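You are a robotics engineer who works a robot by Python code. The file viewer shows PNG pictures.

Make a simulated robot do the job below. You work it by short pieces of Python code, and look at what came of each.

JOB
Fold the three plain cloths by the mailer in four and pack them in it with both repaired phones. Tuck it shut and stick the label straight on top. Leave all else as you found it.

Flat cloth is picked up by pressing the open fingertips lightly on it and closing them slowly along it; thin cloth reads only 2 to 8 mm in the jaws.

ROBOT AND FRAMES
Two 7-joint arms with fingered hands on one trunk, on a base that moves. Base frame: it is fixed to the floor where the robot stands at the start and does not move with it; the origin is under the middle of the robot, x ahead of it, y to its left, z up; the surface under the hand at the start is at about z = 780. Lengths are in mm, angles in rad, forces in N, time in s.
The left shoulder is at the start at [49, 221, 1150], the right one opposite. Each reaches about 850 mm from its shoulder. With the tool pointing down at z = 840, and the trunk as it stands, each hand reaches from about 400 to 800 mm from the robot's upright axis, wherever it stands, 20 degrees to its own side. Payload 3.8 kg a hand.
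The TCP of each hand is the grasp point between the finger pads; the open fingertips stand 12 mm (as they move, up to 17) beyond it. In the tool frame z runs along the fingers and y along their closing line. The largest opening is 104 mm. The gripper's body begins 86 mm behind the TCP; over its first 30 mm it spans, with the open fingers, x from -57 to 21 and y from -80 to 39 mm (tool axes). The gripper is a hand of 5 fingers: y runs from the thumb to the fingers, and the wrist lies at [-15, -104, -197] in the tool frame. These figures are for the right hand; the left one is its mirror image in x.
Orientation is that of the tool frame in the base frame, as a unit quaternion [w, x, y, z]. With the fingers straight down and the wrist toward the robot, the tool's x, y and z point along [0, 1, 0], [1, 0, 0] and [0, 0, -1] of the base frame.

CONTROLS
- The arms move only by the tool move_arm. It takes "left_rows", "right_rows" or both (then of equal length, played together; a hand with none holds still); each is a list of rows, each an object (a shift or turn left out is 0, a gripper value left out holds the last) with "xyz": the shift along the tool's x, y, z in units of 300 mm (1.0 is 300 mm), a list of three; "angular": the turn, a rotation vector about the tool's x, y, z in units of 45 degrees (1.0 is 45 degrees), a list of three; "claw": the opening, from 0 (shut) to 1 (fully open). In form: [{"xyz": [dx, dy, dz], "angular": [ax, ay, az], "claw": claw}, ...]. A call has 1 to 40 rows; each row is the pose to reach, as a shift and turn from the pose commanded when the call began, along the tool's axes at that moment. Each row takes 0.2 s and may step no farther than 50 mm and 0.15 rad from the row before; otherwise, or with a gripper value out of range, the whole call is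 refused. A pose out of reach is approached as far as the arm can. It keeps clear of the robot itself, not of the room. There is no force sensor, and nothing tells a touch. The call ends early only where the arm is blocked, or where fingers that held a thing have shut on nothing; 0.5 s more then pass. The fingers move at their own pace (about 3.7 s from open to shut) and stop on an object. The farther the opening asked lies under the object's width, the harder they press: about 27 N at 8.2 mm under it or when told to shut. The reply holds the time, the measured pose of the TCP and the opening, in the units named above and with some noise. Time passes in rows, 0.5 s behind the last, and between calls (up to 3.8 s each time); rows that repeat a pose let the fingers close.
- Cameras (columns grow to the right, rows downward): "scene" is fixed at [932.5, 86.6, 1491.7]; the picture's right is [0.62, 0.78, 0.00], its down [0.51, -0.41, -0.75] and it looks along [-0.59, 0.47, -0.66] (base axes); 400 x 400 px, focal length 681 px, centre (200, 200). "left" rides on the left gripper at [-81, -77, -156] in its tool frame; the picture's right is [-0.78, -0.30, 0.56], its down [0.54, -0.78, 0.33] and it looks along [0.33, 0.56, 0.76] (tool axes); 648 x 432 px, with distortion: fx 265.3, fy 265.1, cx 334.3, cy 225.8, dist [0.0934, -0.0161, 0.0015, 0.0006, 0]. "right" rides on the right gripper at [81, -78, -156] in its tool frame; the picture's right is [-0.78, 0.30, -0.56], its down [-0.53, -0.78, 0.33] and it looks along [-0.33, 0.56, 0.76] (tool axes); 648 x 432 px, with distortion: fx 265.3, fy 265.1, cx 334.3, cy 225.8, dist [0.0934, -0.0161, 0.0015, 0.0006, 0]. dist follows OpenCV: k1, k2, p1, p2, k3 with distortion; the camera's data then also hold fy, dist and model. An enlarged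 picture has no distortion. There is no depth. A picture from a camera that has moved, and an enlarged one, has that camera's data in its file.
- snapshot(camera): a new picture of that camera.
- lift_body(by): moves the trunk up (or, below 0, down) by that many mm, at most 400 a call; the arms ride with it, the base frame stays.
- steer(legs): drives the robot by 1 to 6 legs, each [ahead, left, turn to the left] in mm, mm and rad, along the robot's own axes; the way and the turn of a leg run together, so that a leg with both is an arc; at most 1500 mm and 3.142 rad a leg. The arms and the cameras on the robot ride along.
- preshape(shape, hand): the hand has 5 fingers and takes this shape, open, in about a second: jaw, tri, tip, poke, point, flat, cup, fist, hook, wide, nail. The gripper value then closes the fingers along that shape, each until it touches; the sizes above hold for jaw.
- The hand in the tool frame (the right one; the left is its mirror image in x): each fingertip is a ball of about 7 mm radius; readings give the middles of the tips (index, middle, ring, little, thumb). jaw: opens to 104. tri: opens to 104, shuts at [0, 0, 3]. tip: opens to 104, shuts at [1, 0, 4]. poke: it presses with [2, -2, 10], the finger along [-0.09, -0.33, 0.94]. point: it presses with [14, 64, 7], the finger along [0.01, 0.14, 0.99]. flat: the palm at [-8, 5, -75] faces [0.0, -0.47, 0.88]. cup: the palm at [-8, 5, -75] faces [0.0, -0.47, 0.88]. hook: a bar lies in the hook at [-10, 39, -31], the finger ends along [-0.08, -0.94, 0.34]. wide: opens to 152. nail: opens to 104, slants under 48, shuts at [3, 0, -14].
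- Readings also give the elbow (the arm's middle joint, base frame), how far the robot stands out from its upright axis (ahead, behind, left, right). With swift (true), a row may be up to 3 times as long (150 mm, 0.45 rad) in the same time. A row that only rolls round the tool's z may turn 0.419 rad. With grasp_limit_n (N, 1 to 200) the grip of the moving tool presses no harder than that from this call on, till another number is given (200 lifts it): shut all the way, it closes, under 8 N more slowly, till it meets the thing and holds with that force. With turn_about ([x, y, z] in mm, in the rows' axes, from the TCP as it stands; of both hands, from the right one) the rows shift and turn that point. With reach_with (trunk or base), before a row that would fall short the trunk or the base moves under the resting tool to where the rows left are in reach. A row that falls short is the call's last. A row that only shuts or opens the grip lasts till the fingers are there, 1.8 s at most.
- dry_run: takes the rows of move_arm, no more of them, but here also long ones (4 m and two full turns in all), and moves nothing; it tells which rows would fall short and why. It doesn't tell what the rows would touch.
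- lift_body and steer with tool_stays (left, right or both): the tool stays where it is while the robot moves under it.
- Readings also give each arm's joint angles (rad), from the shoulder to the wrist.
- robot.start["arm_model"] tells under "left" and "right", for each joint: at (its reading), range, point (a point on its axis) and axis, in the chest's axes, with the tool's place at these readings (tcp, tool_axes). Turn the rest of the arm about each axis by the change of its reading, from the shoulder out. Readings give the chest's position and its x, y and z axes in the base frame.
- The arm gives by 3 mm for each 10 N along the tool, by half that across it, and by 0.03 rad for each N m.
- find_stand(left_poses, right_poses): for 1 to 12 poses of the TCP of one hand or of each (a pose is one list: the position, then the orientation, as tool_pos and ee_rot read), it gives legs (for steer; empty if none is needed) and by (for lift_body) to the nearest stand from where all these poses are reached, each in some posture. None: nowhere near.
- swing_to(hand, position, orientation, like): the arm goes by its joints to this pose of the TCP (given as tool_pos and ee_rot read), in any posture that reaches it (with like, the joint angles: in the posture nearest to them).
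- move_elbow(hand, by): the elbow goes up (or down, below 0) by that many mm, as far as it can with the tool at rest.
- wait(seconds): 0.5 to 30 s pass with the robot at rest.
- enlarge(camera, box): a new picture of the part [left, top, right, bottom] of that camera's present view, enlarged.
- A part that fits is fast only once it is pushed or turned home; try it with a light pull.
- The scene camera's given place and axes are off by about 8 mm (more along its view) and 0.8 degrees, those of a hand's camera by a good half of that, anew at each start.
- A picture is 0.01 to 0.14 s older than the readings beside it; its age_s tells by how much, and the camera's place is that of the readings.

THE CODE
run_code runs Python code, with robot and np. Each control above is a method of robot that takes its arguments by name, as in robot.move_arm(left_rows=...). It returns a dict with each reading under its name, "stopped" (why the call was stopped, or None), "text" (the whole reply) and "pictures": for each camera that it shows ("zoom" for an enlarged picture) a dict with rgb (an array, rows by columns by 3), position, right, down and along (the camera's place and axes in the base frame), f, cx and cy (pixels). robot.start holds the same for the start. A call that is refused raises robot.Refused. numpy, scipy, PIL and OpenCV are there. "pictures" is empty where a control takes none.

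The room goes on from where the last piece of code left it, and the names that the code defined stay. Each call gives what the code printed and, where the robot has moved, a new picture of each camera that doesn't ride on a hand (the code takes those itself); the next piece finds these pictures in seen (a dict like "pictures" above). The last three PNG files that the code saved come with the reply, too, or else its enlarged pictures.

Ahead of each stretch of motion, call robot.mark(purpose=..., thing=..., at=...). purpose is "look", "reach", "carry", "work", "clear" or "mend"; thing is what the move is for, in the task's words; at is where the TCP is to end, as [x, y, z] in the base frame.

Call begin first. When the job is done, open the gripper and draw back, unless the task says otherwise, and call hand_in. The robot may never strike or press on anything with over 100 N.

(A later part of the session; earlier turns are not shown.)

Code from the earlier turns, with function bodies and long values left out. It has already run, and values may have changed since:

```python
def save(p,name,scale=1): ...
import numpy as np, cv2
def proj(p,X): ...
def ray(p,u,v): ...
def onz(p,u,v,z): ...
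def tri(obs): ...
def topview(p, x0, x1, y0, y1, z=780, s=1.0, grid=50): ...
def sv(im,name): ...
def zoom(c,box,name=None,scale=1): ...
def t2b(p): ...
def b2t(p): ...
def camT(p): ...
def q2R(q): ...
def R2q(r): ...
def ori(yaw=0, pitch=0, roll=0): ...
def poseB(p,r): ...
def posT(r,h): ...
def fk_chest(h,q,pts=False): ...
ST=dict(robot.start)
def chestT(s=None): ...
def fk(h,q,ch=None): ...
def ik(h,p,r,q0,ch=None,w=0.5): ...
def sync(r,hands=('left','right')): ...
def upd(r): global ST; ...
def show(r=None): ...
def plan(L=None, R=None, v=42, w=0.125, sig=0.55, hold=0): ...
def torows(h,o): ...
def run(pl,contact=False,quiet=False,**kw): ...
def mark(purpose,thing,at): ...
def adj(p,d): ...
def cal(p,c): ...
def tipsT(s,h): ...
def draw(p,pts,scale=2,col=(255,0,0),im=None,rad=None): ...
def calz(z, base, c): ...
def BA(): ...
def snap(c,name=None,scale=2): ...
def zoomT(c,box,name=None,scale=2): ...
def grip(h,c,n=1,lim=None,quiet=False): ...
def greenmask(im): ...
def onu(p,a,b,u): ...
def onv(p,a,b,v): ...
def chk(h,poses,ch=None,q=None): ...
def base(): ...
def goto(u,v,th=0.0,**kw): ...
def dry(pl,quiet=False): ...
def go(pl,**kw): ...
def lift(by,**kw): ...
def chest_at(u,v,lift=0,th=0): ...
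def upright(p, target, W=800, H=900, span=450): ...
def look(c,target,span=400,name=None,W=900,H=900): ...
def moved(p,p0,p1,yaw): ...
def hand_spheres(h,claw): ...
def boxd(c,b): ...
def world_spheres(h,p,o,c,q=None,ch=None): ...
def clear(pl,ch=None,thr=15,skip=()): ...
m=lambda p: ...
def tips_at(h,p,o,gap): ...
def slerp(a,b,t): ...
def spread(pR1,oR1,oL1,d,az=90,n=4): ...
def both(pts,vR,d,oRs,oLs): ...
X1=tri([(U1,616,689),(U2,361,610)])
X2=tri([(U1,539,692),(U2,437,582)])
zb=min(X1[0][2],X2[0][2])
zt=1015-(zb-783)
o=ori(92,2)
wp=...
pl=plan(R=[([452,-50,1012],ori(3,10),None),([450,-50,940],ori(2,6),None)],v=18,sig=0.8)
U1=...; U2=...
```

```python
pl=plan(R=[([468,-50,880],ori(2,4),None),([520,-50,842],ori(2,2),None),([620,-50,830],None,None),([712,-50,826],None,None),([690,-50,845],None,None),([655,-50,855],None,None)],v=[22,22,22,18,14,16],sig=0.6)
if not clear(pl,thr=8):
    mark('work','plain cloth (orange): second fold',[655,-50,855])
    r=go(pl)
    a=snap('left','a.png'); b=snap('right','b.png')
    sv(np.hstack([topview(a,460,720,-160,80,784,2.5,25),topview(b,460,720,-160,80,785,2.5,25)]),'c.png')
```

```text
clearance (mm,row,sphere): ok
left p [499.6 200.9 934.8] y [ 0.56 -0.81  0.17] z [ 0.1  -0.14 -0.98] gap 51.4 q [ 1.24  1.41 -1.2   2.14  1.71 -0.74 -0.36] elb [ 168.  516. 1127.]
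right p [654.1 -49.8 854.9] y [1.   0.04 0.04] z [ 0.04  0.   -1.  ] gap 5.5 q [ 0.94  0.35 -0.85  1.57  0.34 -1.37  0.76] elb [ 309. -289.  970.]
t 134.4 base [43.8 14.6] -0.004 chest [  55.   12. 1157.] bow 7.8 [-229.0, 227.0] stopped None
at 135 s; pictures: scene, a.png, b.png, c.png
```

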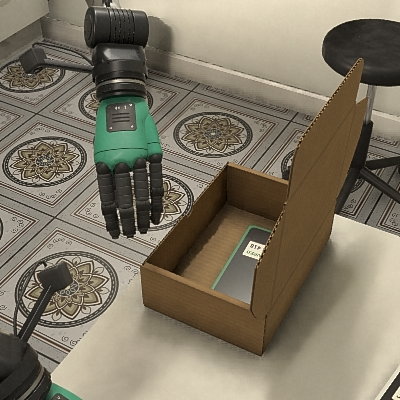

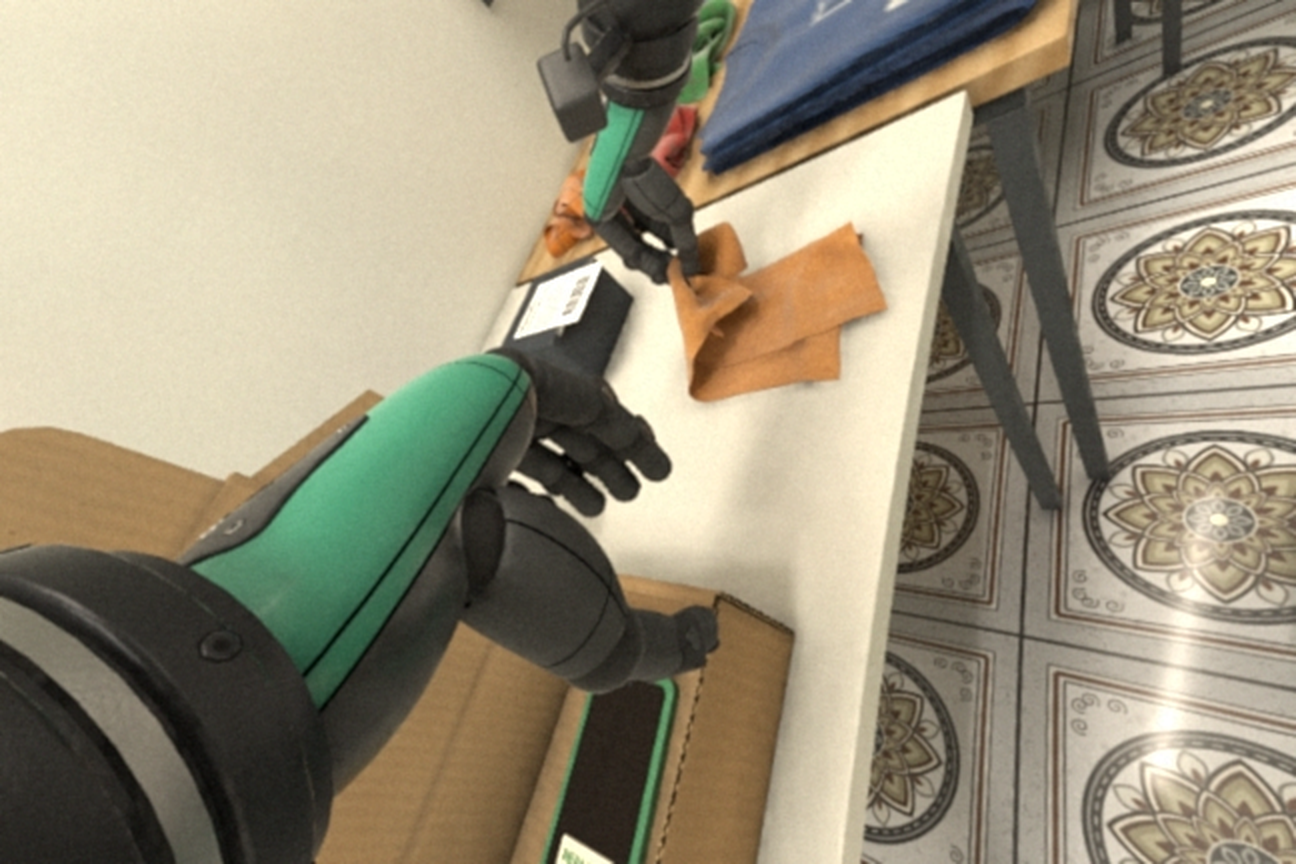

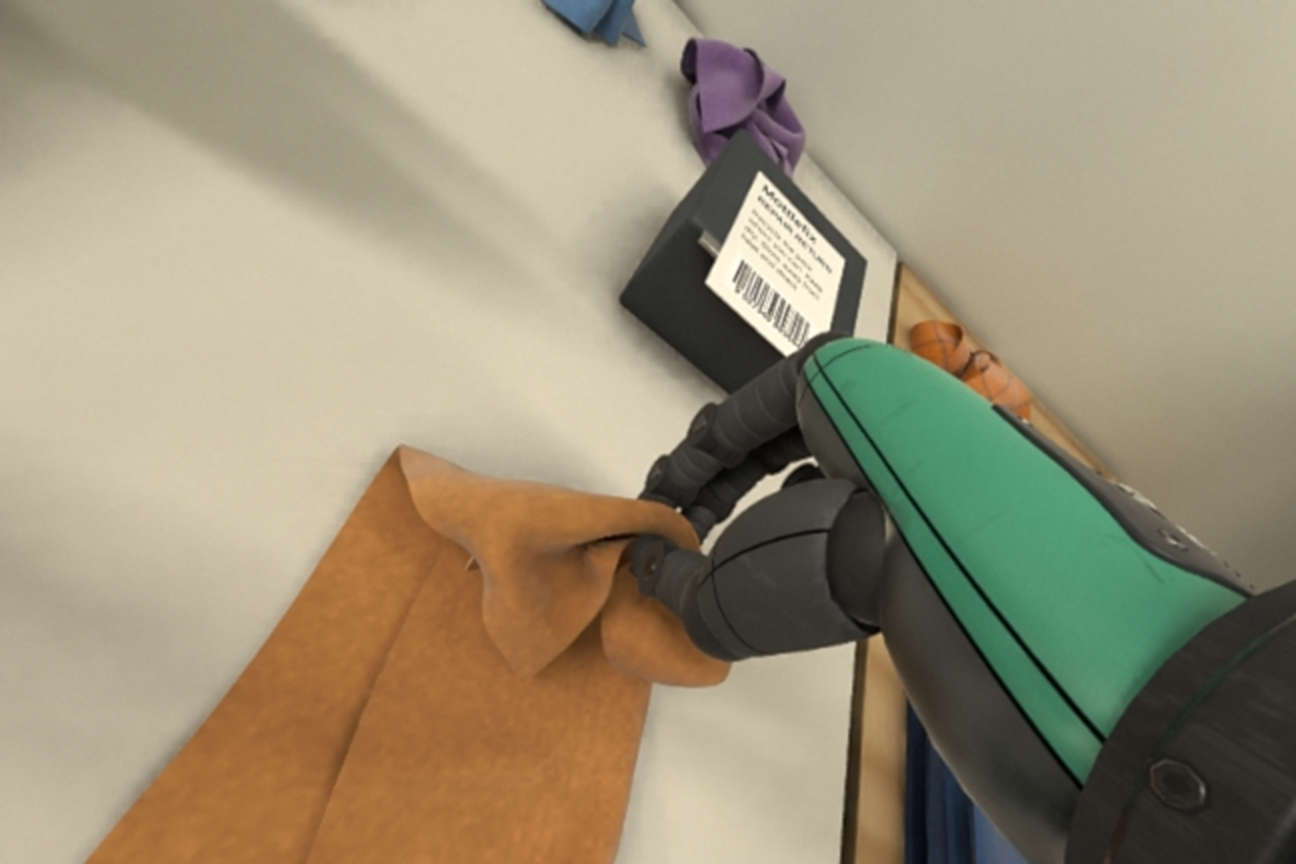

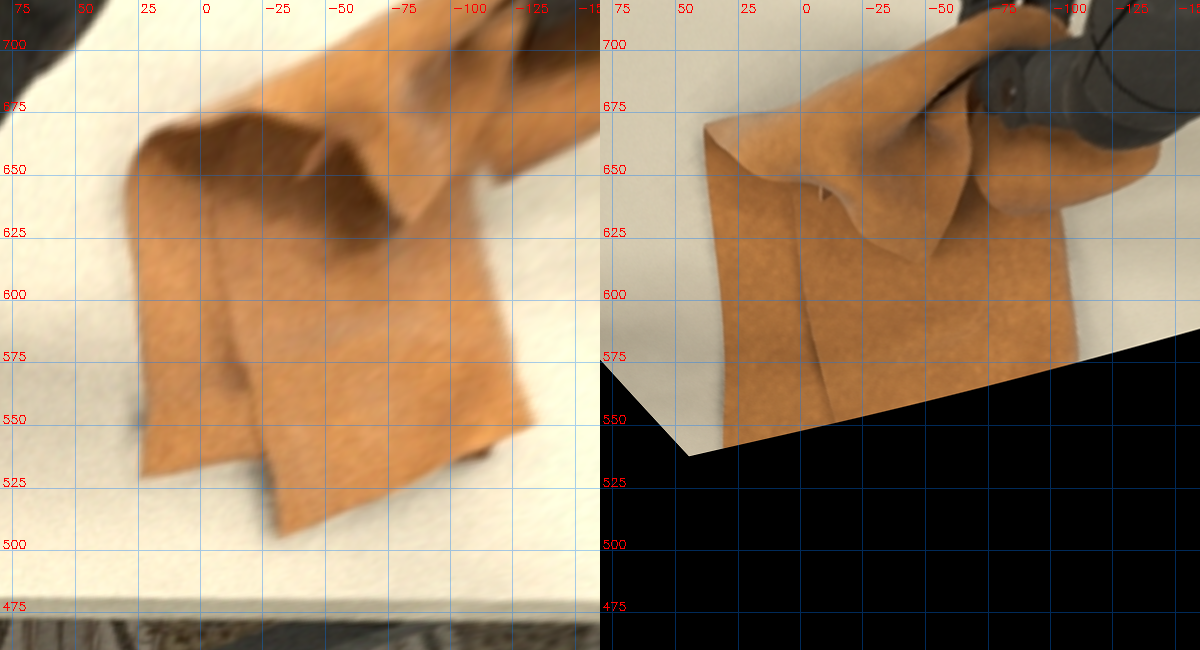

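```python
oL=ori(-8,0,-55)
pl=plan(R=[([630,-65,960],ori(2,6),None),([600,-85,1085],ori(5,14),None)],L=[([530,150,935],ori(-35,5,-25),None),([598,62,925],oL,0.42)],v=26,sig=0.8)
if not clear(pl,thr=8):
    mark('mend','plain cloth (orange): take a corner to fold it anew',[598,62,925])
    r=go(pl)
    U1=look('left',[598,-20,890],220,'a.png'); U2=look('right',[598,-20,890],260,'b.png')
```

```text
clearance (mm,row,sphere): ok
left p [596.7  61.3 926.1] y [ 0.99 -0.14  0.  ] z [-0.12 -0.81 -0.57] gap 44.0 q [ 1.19  0.96 -1.29  1.76  1.68 -0.43  0.7 ] elb [ 266.  455. 1064.]
right p [ 600.4  -85.3 1085.4] y [0.97 0.08 0.23] z [ 0.23  0.02 -0.97] gap 5.5 q [ 1.15  0.46 -0.63  2.    0.52 -1.76  0.71] elb [ 335. -324. 1030.]
t 138.0 base [43.8 14.6] -0.004 chest [  55.   12. 1156.] bow 7.9 [-229.0, 227.0] stopped None
at 139 s; pictures: scene, a.png, b.png
```

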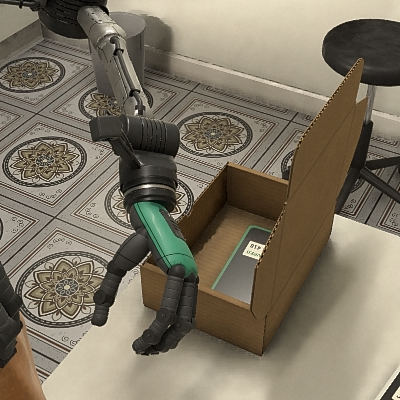

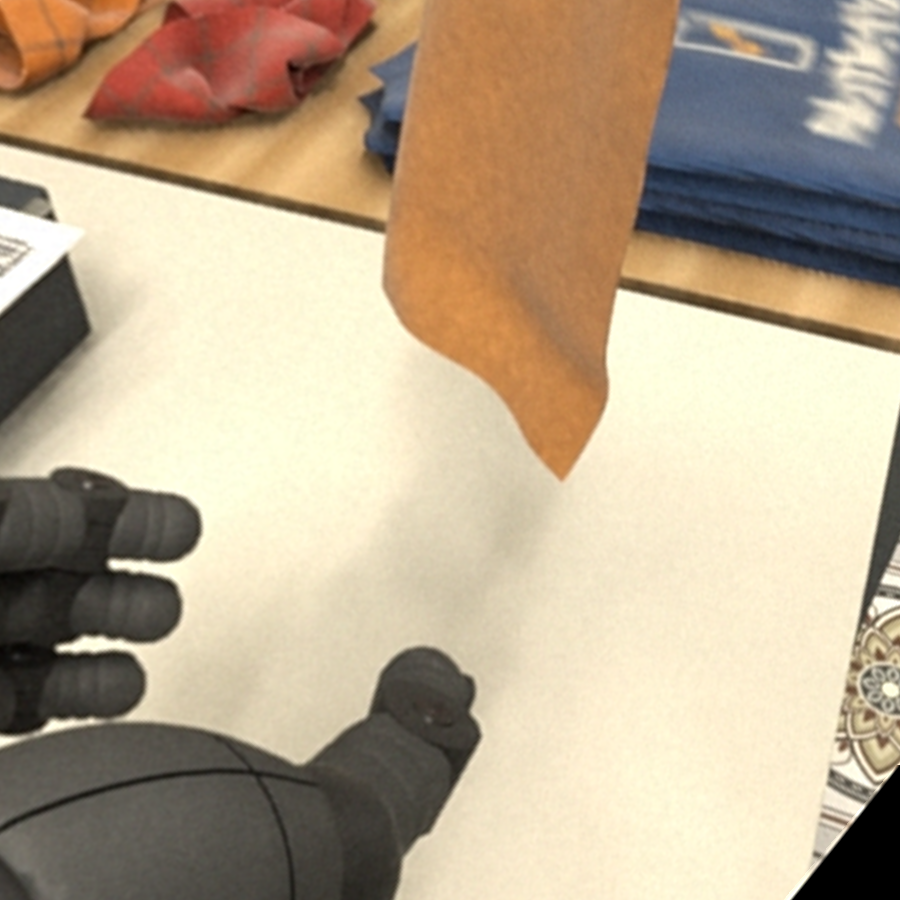

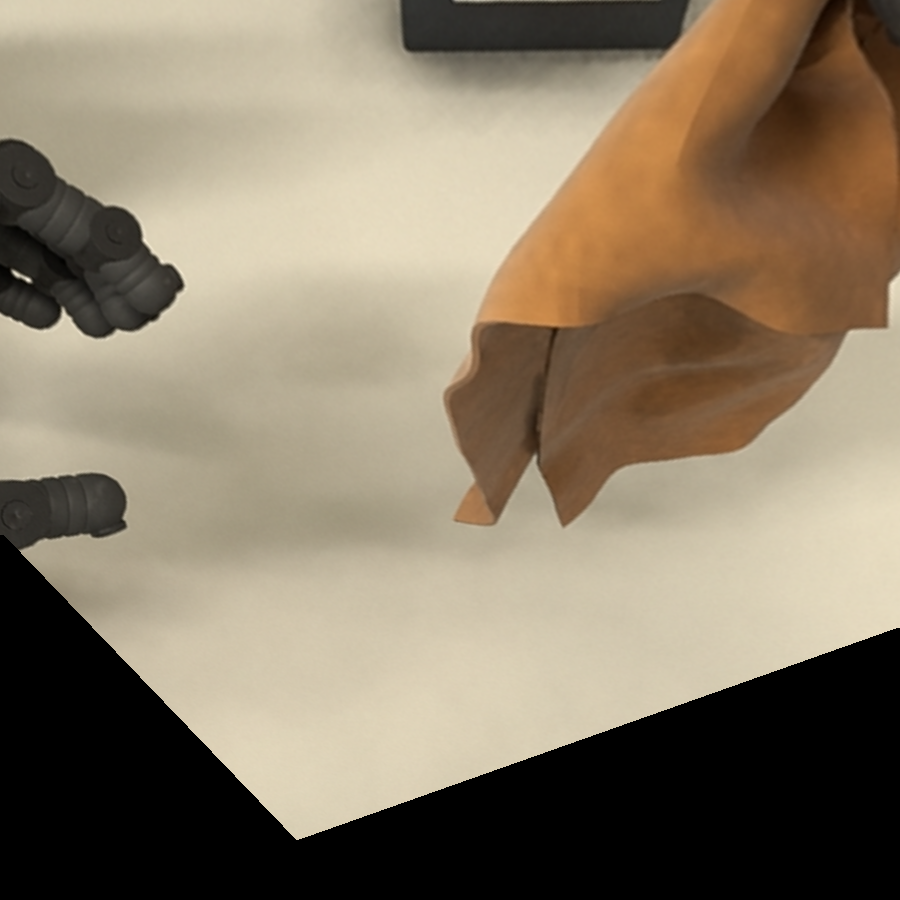

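```python
print('B',tri([(U1,562,482),(U2,454,520)]))
print('kink',tri([(U1,608,390),(U2,495,525)]))
print('C',onz(U2,563,527,860), U1['position'],U2['position'])
T=tipsT(ST,'left'); print(T)
print('index tip seen',tri([(U1,170,527),(U2,150,288)]),'thumb seen',tri([(U1,420,690),(U2,100,503)]))
for z in (850,865,880): print(z,onz(U1,490,385,z),proj(U2,onz(U1,490,385,z)),onz(U1,390,295,z),proj(U2,onz(U1,390,295,z)))
```

```text
B (array([572.94, -20.45, 890.94]), array([3.73, 3.73]))
kink (array([566.22, -31.05, 913.38]), array([2.78, 2.78]))
C [582.34 -54.59 860.  ] [ 527.62  154.68 1086.31] [ 488.47  -17.83 1214.36]
[[624.35  49.92 928.71]
 [625.09  60.49 914.26]
 [628.54  72.29 903.98]
 [633.32  90.45 897.85]
 [566.86  63.16 924.58]]
index tip seen (array([624.01,  56.35, 936.64]), array([3.7, 3.7])) thumb seen (array([569.86,  67.42, 931.16]), array([1.99, 1.99]))
850 [611.27 -86.3  850.  ] [653.26 446.88] [ 658.5  -115.64  850.  ] [729.6  312.87]
865 [605.96 -71.   865.  ] [613.29 448.4 ] [650.2  -98.48 865.  ] [689.45 317.29]
880 [600.65 -55.7  880.  ] [569.7  450.07] [641.89 -81.32 880.  ] [645.57 322.11]
at 139 s; pictures: none, as the robot has not moved
```

```python
oL=ori(12,10,-68); G=np.array([574,-31,893.]); pre=G-30*oL.as_matrix()[:,2]
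pl=plan(L=[(pre,oL,0.33)],v=18,sig=0.7)
if not clear(pl,thr=8):
    mark('reach','plain cloth (orange): corner',pre)
    r=go(pl)
    U1b=look('left',G,130); U2b=look('right',G,160)
    im=draw(U1b,tips_at('left',G,oL,34),1,(0,0,255),rad=7); im=draw(U1b,tips_at('left',G,oL,0),1,(255,0,0),im,rad=7); sv(im,'a.png')
    im=draw(U2b,tips_at('left',G,oL,34),1,(0,0,255),rad=7); im=draw(U2b,tips_at('left',G,oL,0),1,(255,0,0),im,rad=7);im=draw(U2b,tipsT(ST,'left'),1,(0,255,0),im,rad=7); sv(im,'b.png')
```

```text
clearance (mm,row,sphere): ok
left p [567.   -3.2 904.5] y [0.96 0.21 0.18] z [ 0.26 -0.89 -0.37] gap 34.8 q [ 0.4   0.62 -0.73  1.99  0.13 -0.39  1.72] elb [182. 387. 917.]
right p [ 600.3  -85.3 1085.3] y [0.97 0.08 0.24] z [ 0.24  0.02 -0.97] gap 5.5 q [ 1.15  0.46 -0.62  2.    0.51 -1.76  0.71] elb [ 335. -324. 1029.]
t 141.0 base [43.8 14.6] -0.004 chest [  55.   12. 1156.] bow 7.9 [-229.0, 227.0] stopped None
at 141 s; pictures: scene, a.png, b.png
```

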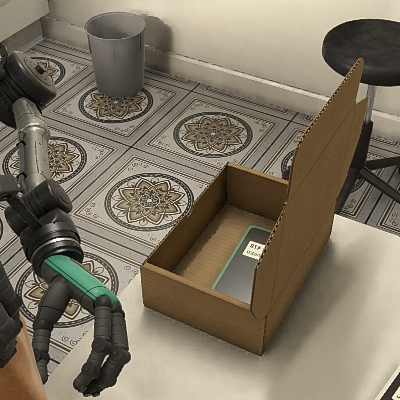

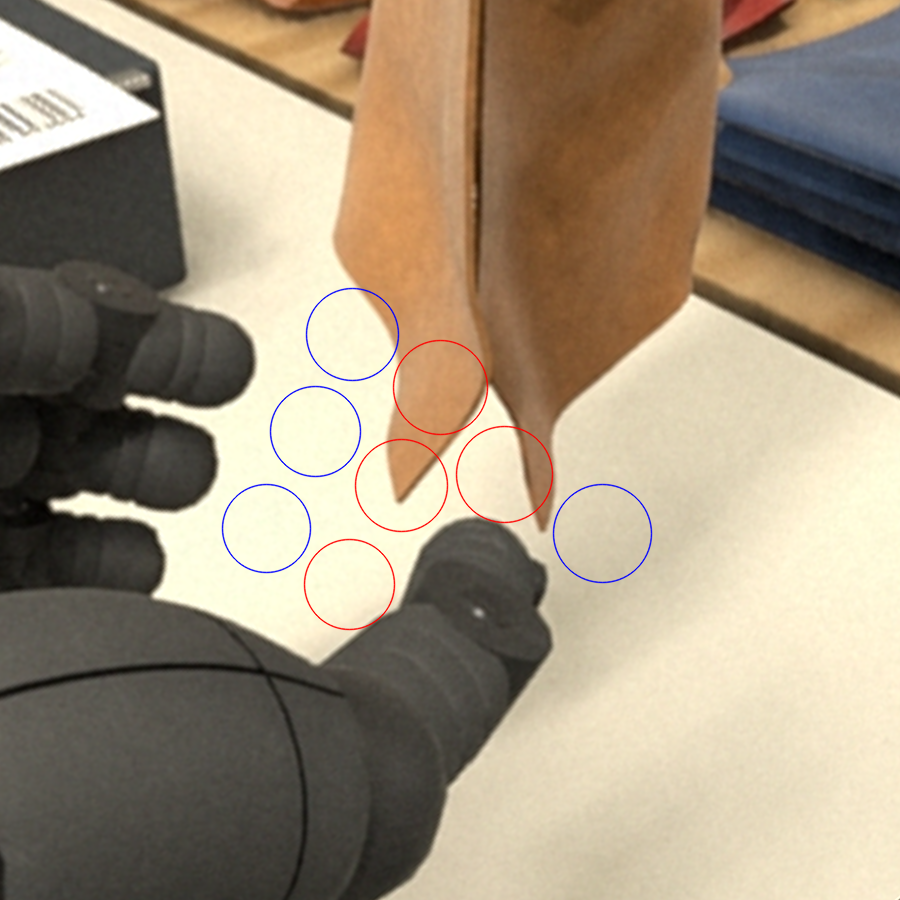

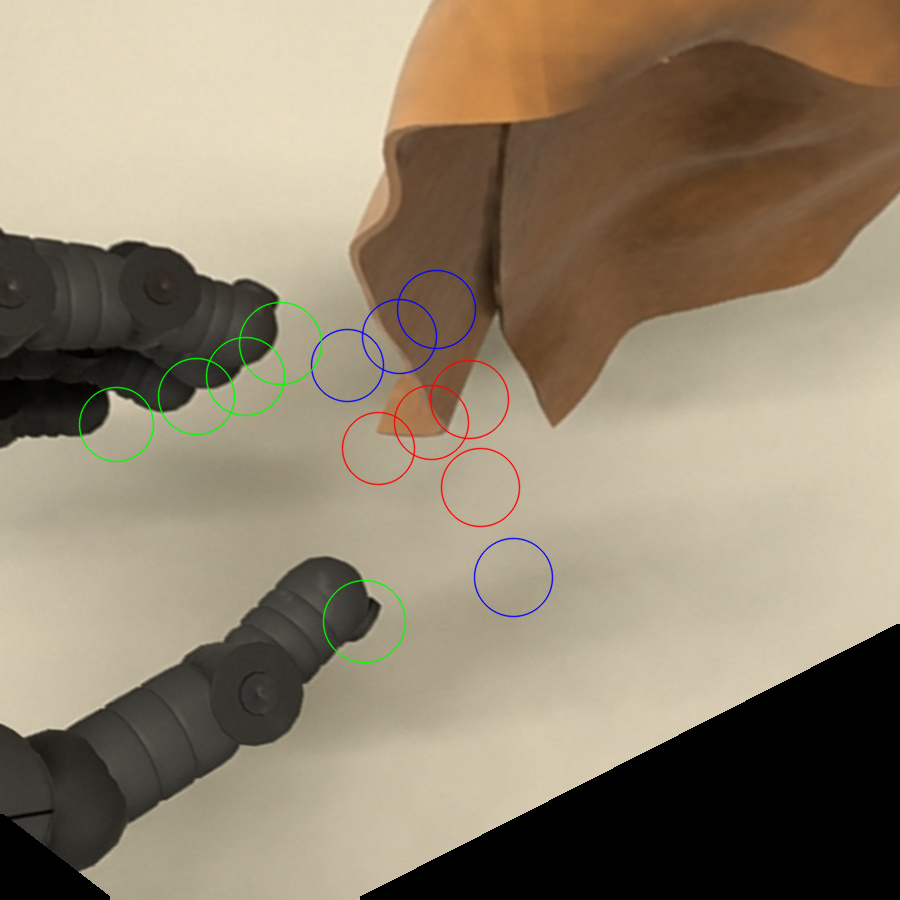

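```python
B=tri([(U1b,398,503),(U2b,417,455)]);K=tri([(U1b,488,388),(U2b,485,455)]);C=tri([(U1b,544,532),(U2b,593,450)]);E=tri([(U1b,398,375),(U2b,452,395)])
print(B,K,C,E, tri([(U1b,398,503),(U1,562,482)]))
for n,X in dict(B=B,K=K,C=C,E=E).items(): print(n,oL.inv().apply(X[0]-G))
```

```text
(array([576.93, -24.63, 884.6 ]), array([0.93, 0.93])) (array([570.13, -35.84, 903.39]), array([0.87, 0.87])) (array([580.13, -59.49, 858.05]), array([1.34, 1.34])) (array([583.06, -31.31, 900.92]), array([1.81, 1.81])) (array([568.5 , -16.64, 894.  ]), array([0.02, 0.02]))
B [10.45  2.67 -1.84]
K [-11.73  -2.92  -0.5 ]
C [21.01 -5.99 39.92]
E [-6.64 10.04 -0.33]
at 141 s; pictures: none, as the robot has not moved
```

```python
G2=G+oL.apply([-4,5,6])
mark('reach','plain cloth (orange): corner',G2)
r=run(plan(L=[(G2,oL,0.3,3),(None,None,0.0,5)],v=14,sig=0.4)); print(r['left_fingertips'])
U1b=look('left',G,130,'a.png'); U2b=look('right',G,160,'b.png')
```

```text
left p [579.7 -37.3 895.7] y [0.96 0.21 0.18] z [ 0.26 -0.89 -0.37] gap 6.3 q [ 0.46  0.51 -0.78  1.89  0.06 -0.4   1.72] elb [199. 357. 907.]
right p [ 600.3  -85.5 1085.2] y [0.97 0.08 0.24] z [ 0.24  0.02 -0.97] gap 5.5 q [ 1.15  0.46 -0.63  2.    0.51 -1.75  0.71] elb [ 334. -325. 1029.]
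t 144.5 base [43.8 14.6] -0.004 chest [  55.   12. 1157.] bow 7.8 [-229.0, 227.0] stopped None
[[-6.7, 10.0, 3.1], [11.2, 8.3, 1.7], [27.2, 5.7, 0.4], [42.7, 8.2, -12.1], [0.2, -3.2, -0.2]]
at 146 s; pictures: scene, a.png, b.png
```

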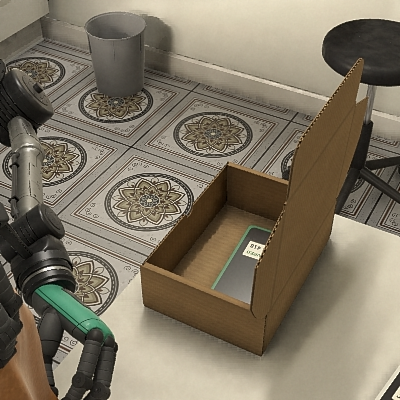

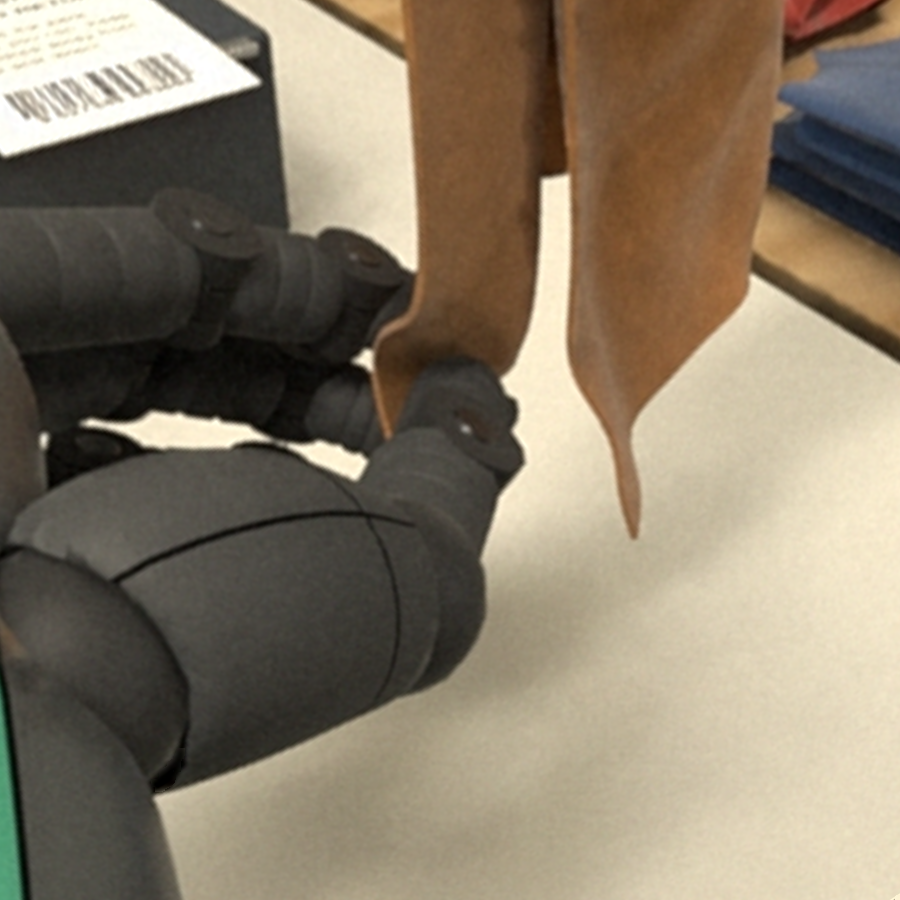

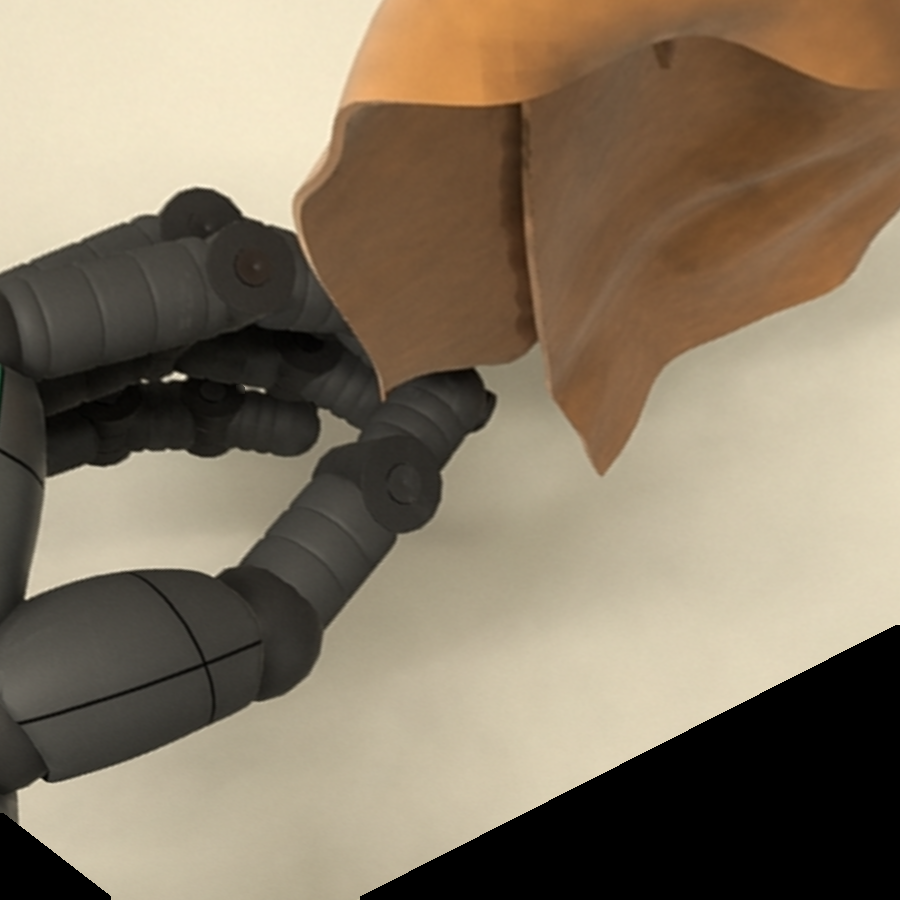

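```python
Lw=[([592,35,945],ori(-8,10,-40),None),([600,55,1015],ori(-22,12,-15),None),([600,55,1030],None,None),([600,30,1120],ori(-18,18,-5),None)]
Rw=[([600,-115,1045],ori(20,10,5),None),([600,-128,1010],ori(25,8,10),None),([600,-132,1010],None,0.35,4),([590,-150,935],ori(12,4,50),0.42)]
pl=plan(L=Lw,R=Rw,v=26,sig=0.6)
if not clear(pl,thr=8):
    mark('mend','plain cloth (orange): hang it by its corner',[600,30,1120])
    r=go(pl)
    U2=look('right',[600,10,930],380,'a.png'); U1=look('left',[600,10,930],330,'b.png')
```

```text
clearance (mm,row,sphere): ok
left p [ 600.5   29.5 1120. ] y [ 0.9 -0.3  0.3] z [ 0.26 -0.18 -0.95] gap 4.4 q [ 1.71  0.69 -1.21  1.92  0.99 -1.25  0.96] elb [ 339.  396. 1162.]
right p [ 590.4 -150.8  934.8] y [0.97 0.21 0.07] z [-0.12  0.76 -0.64] gap 42.2 q [ 0.49  0.55 -0.08  1.71  1.38 -1.22  0.25] elb [ 207. -361.  928.]
t 150.6 base [43.8 14.6] -0.004 chest [  55.   12. 1157.] bow 7.8 [-229.0, 227.0] stopped None
at 152 s; pictures: scene, a.png, b.png
```

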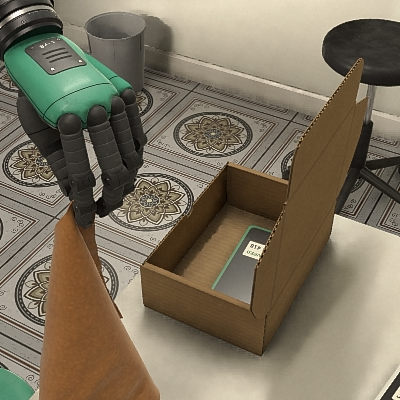

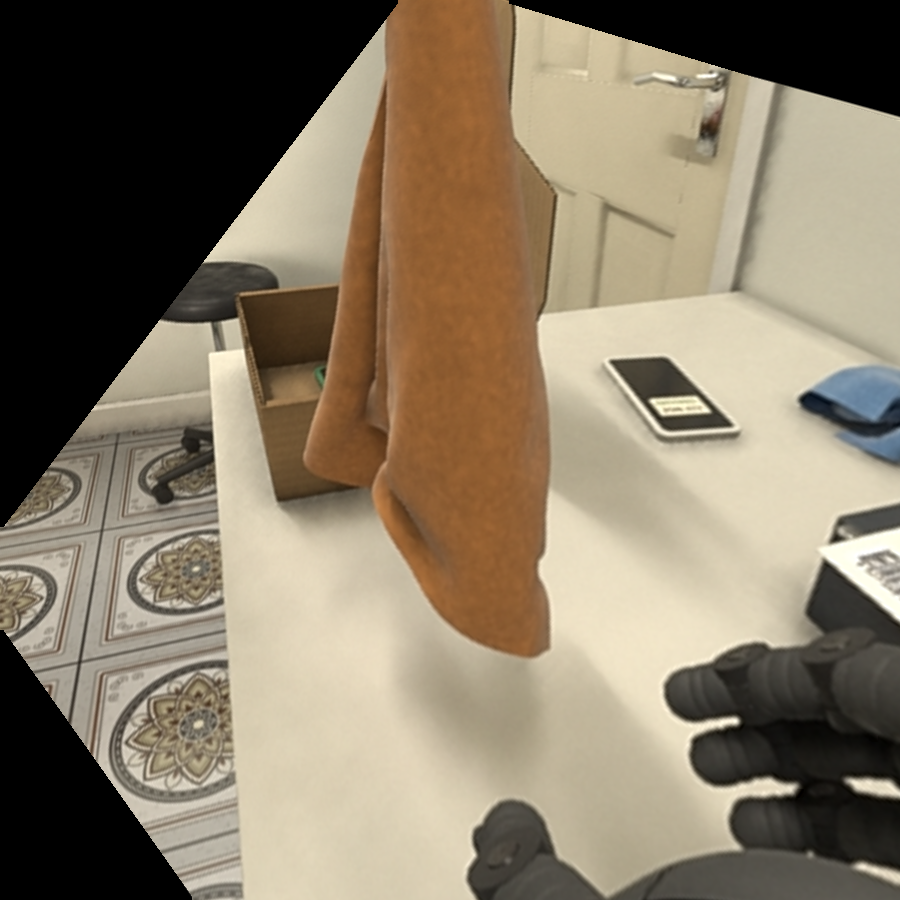

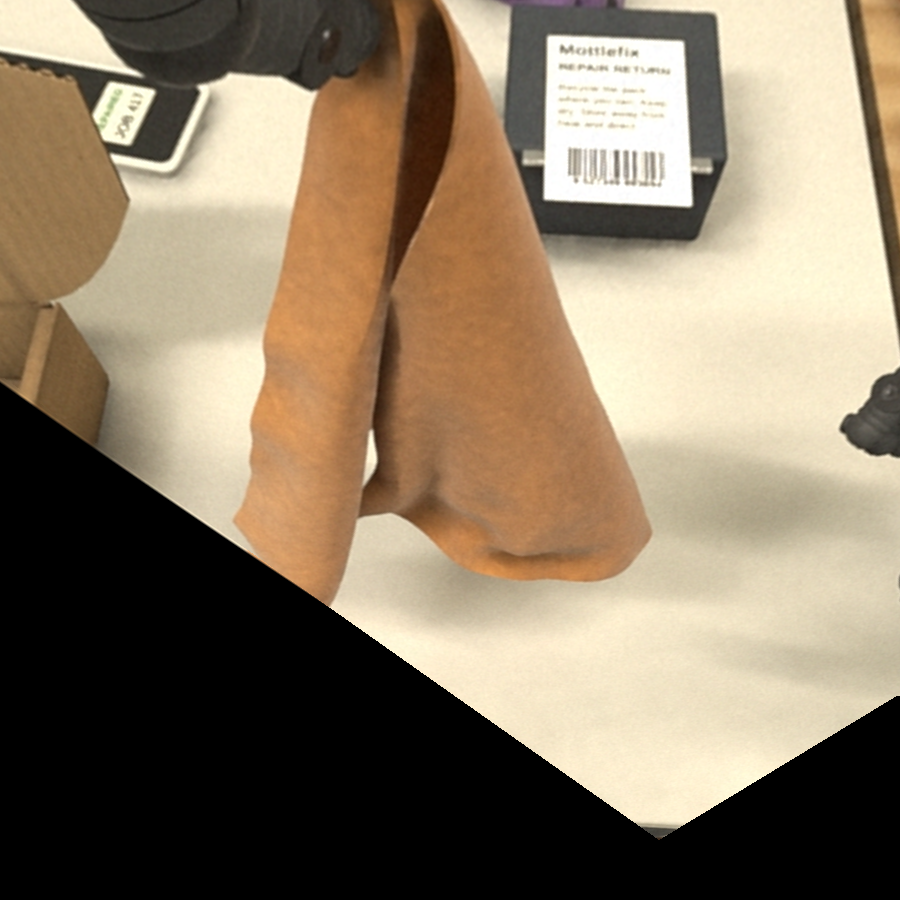

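```python
U3=look('scene',[600,30,980],330,'c.png')
U2=look('right',[600,30,900],220,'a.png'); U1=look('left',[600,30,900],220,'b.png')
print(U1['position'],U2['position'])
```

```text
[ 456.89    3.71 1253.6 ] [ 522.67 -231.56 1084.55]
at 155 s; pictures: c.png, a.png, b.png
```

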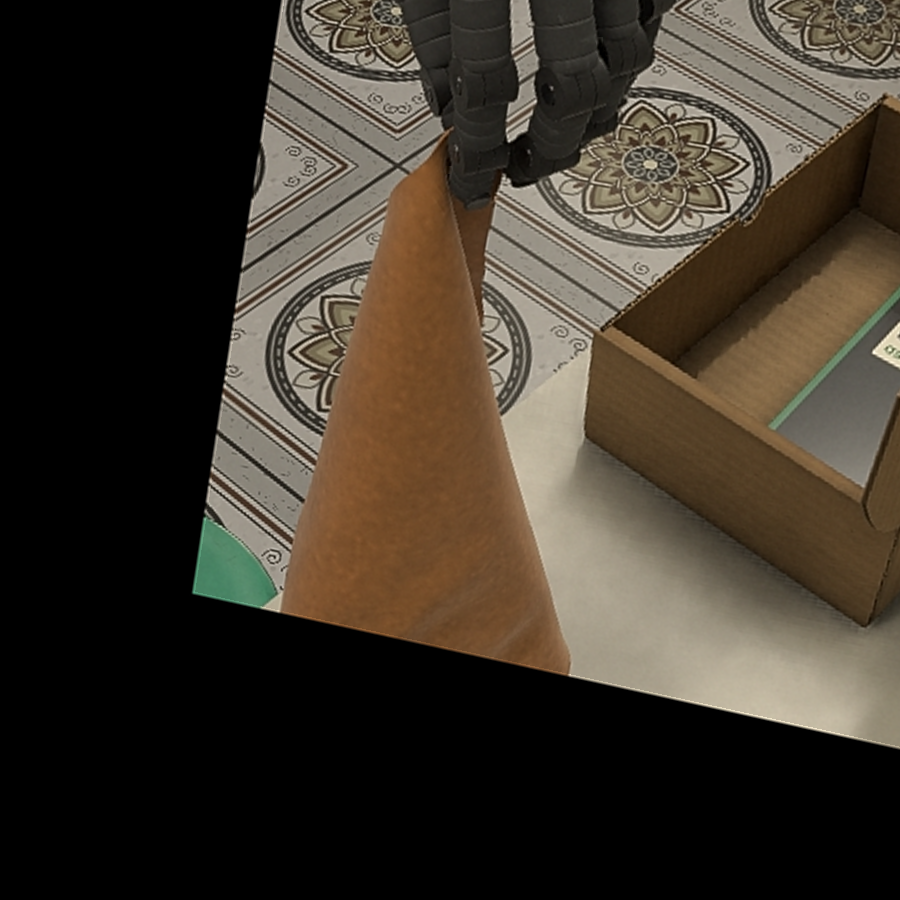

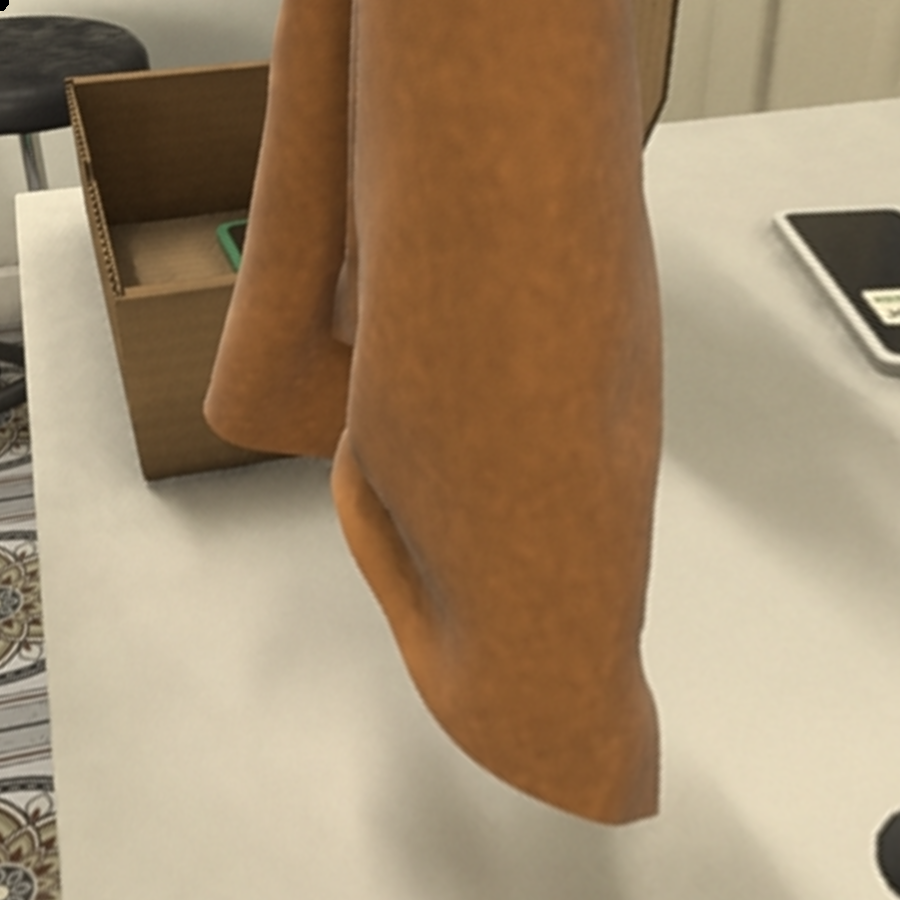

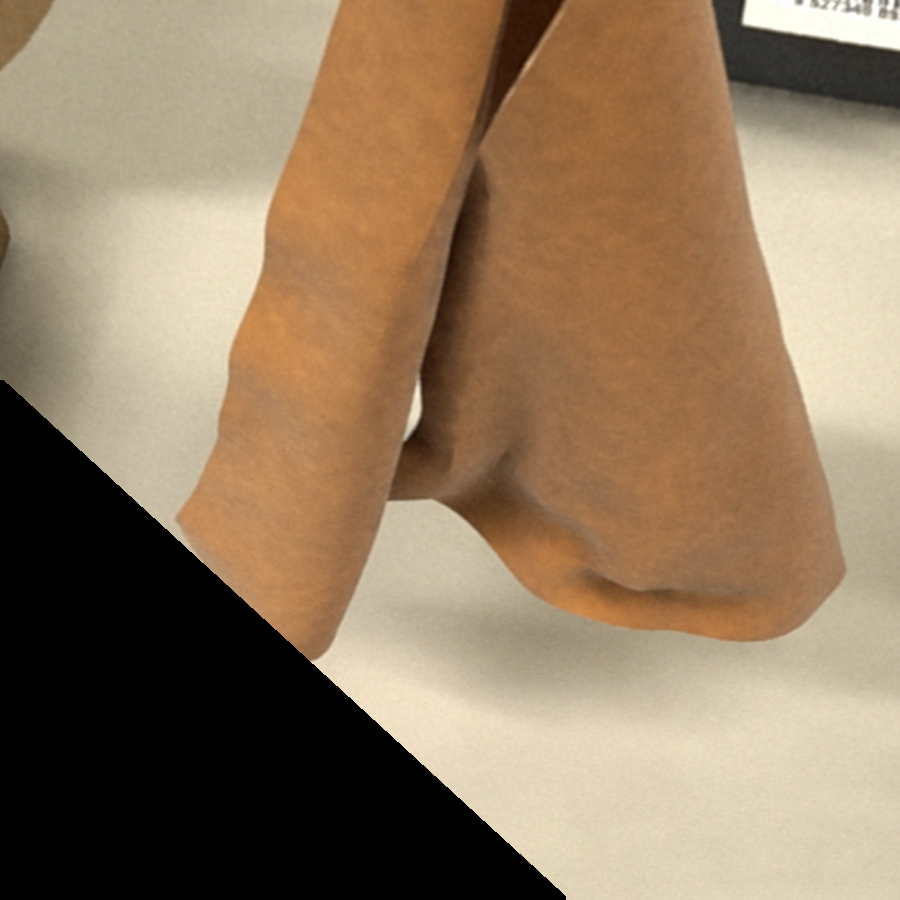

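```python
print('Cfold',tri([(U2,210,425),(U1,300,660)]))
print('A hem',tri([(U2,345,432),(U1,436,499)]))
print('lobe hem',tri([(U2,440,725),(U1,760,641)]), tri([(U2,615,825),(U1,846,570)]))
for z in(860,875,890,905):
    X=onz(U2,333,337,z); print('A',X,proj(U1,X),'C',onz(U1,176,518,z),proj(U2,onz(U1,176,518,z)))
a=snap('left','a.png')
```

```text
Cfold (array([543.41,  54.65, 901.53]), array([1.75, 1.75]))
A hem (array([578.02,  29.79, 911.8 ]), array([4.18, 4.18]))
lobe hem (array([571.31, -50.92, 891.71]), array([2.88, 2.88])) (array([599.16, -72.78, 877.4 ]), array([3.9, 3.9]))
A [598.08 163.6  860.  ] [-31.72 430.44] C [583.62 101.46 860.  ] [330.26 441.1 ]
A [593.04 137.21 875.  ] [ 43.17 442.12] C [578.79  97.74 875.  ] [314.16 407.65]
A [588.   110.81 890.  ] [124.76 454.85] C [573.96  94.01 890.  ] [297. 372.]
A [582.97  84.41 905.  ] [213.99 468.77] C [569.13  90.29 905.  ] [278.67 333.92]
at 155 s; pictures: a.png
```

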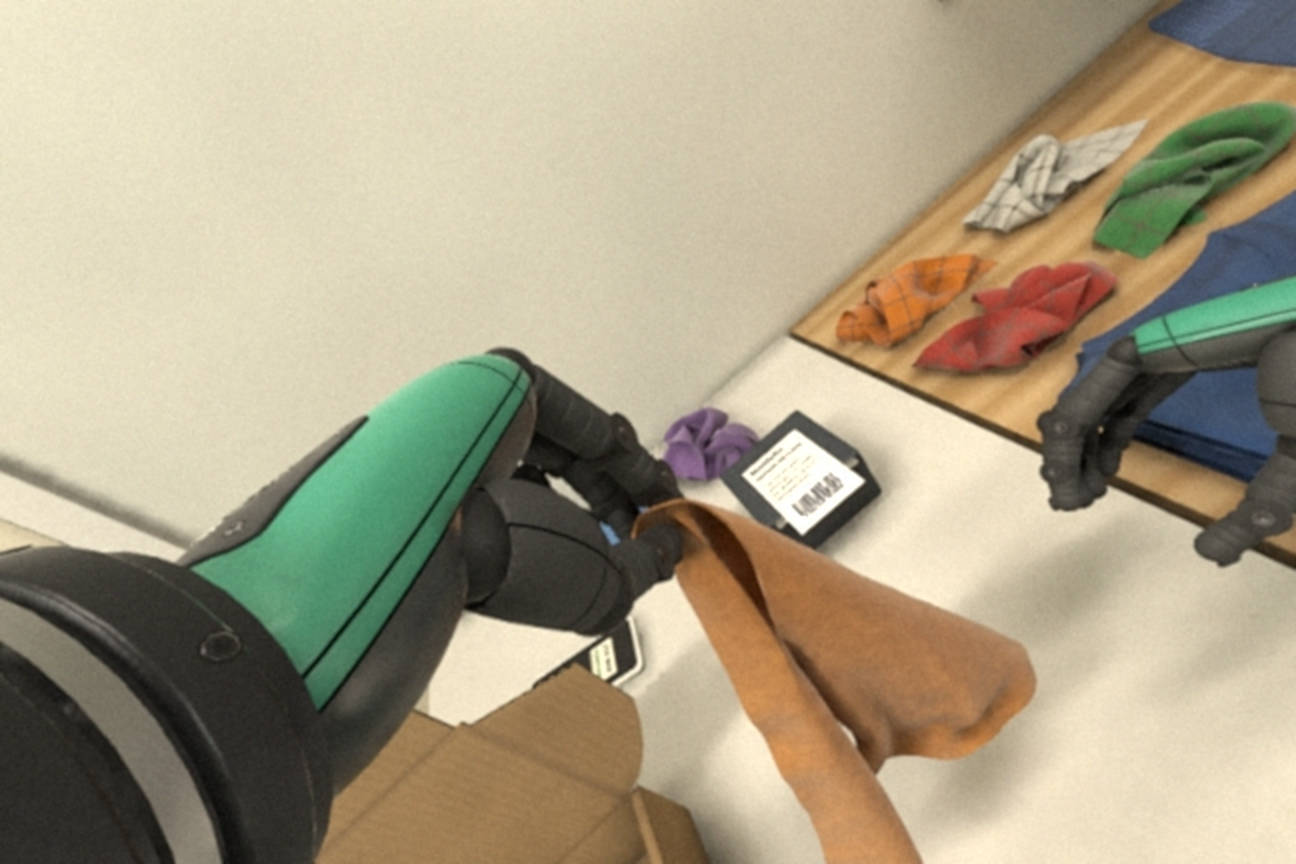

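```python
pl=plan(L=[([600,55,1125],ori(-25,32,40),None)],v=20,w=0.14,sig=0.5)
ok=dry(pl); bad=clear(pl,thr=8)
if ok and not bad:
    mark('mend','plain cloth (orange): open the hanging flap',[600,55,1125])
    r=run(pl); r=robot.wait(seconds=0.8)
    U2=look('right',[600,40,930],380,'a.png'); U1=look('left',[600,40,930],330,'b.png'); U3=look('scene',[600,40,980],330,'c.png')
```

```text
dry 8 rows: every row is in reach
clearance (mm,row,sphere): ok
left p [ 600.6   54.3 1124.9] y [ 0.77 -0.36  0.53] z [ 0.64  0.41 -0.65] gap 4.4 q [ 1.87  0.52 -1.56  2.06  0.38 -1.67  0.99] elb [ 360.  351. 1196.]
right p [ 590.3 -150.7  934.8] y [0.97 0.21 0.07] z [-0.12  0.76 -0.64] gap 42.2 q [ 0.49  0.56 -0.08  1.71  1.38 -1.22  0.25] elb [ 207. -361.  928.]
t 157.1 base [43.8 14.6] -0.004 chest [  55.   12. 1157.] bow 7.8 [-229.0, 227.0] stopped None
at 160 s; pictures: scene, a.png, b.png, c.png
```

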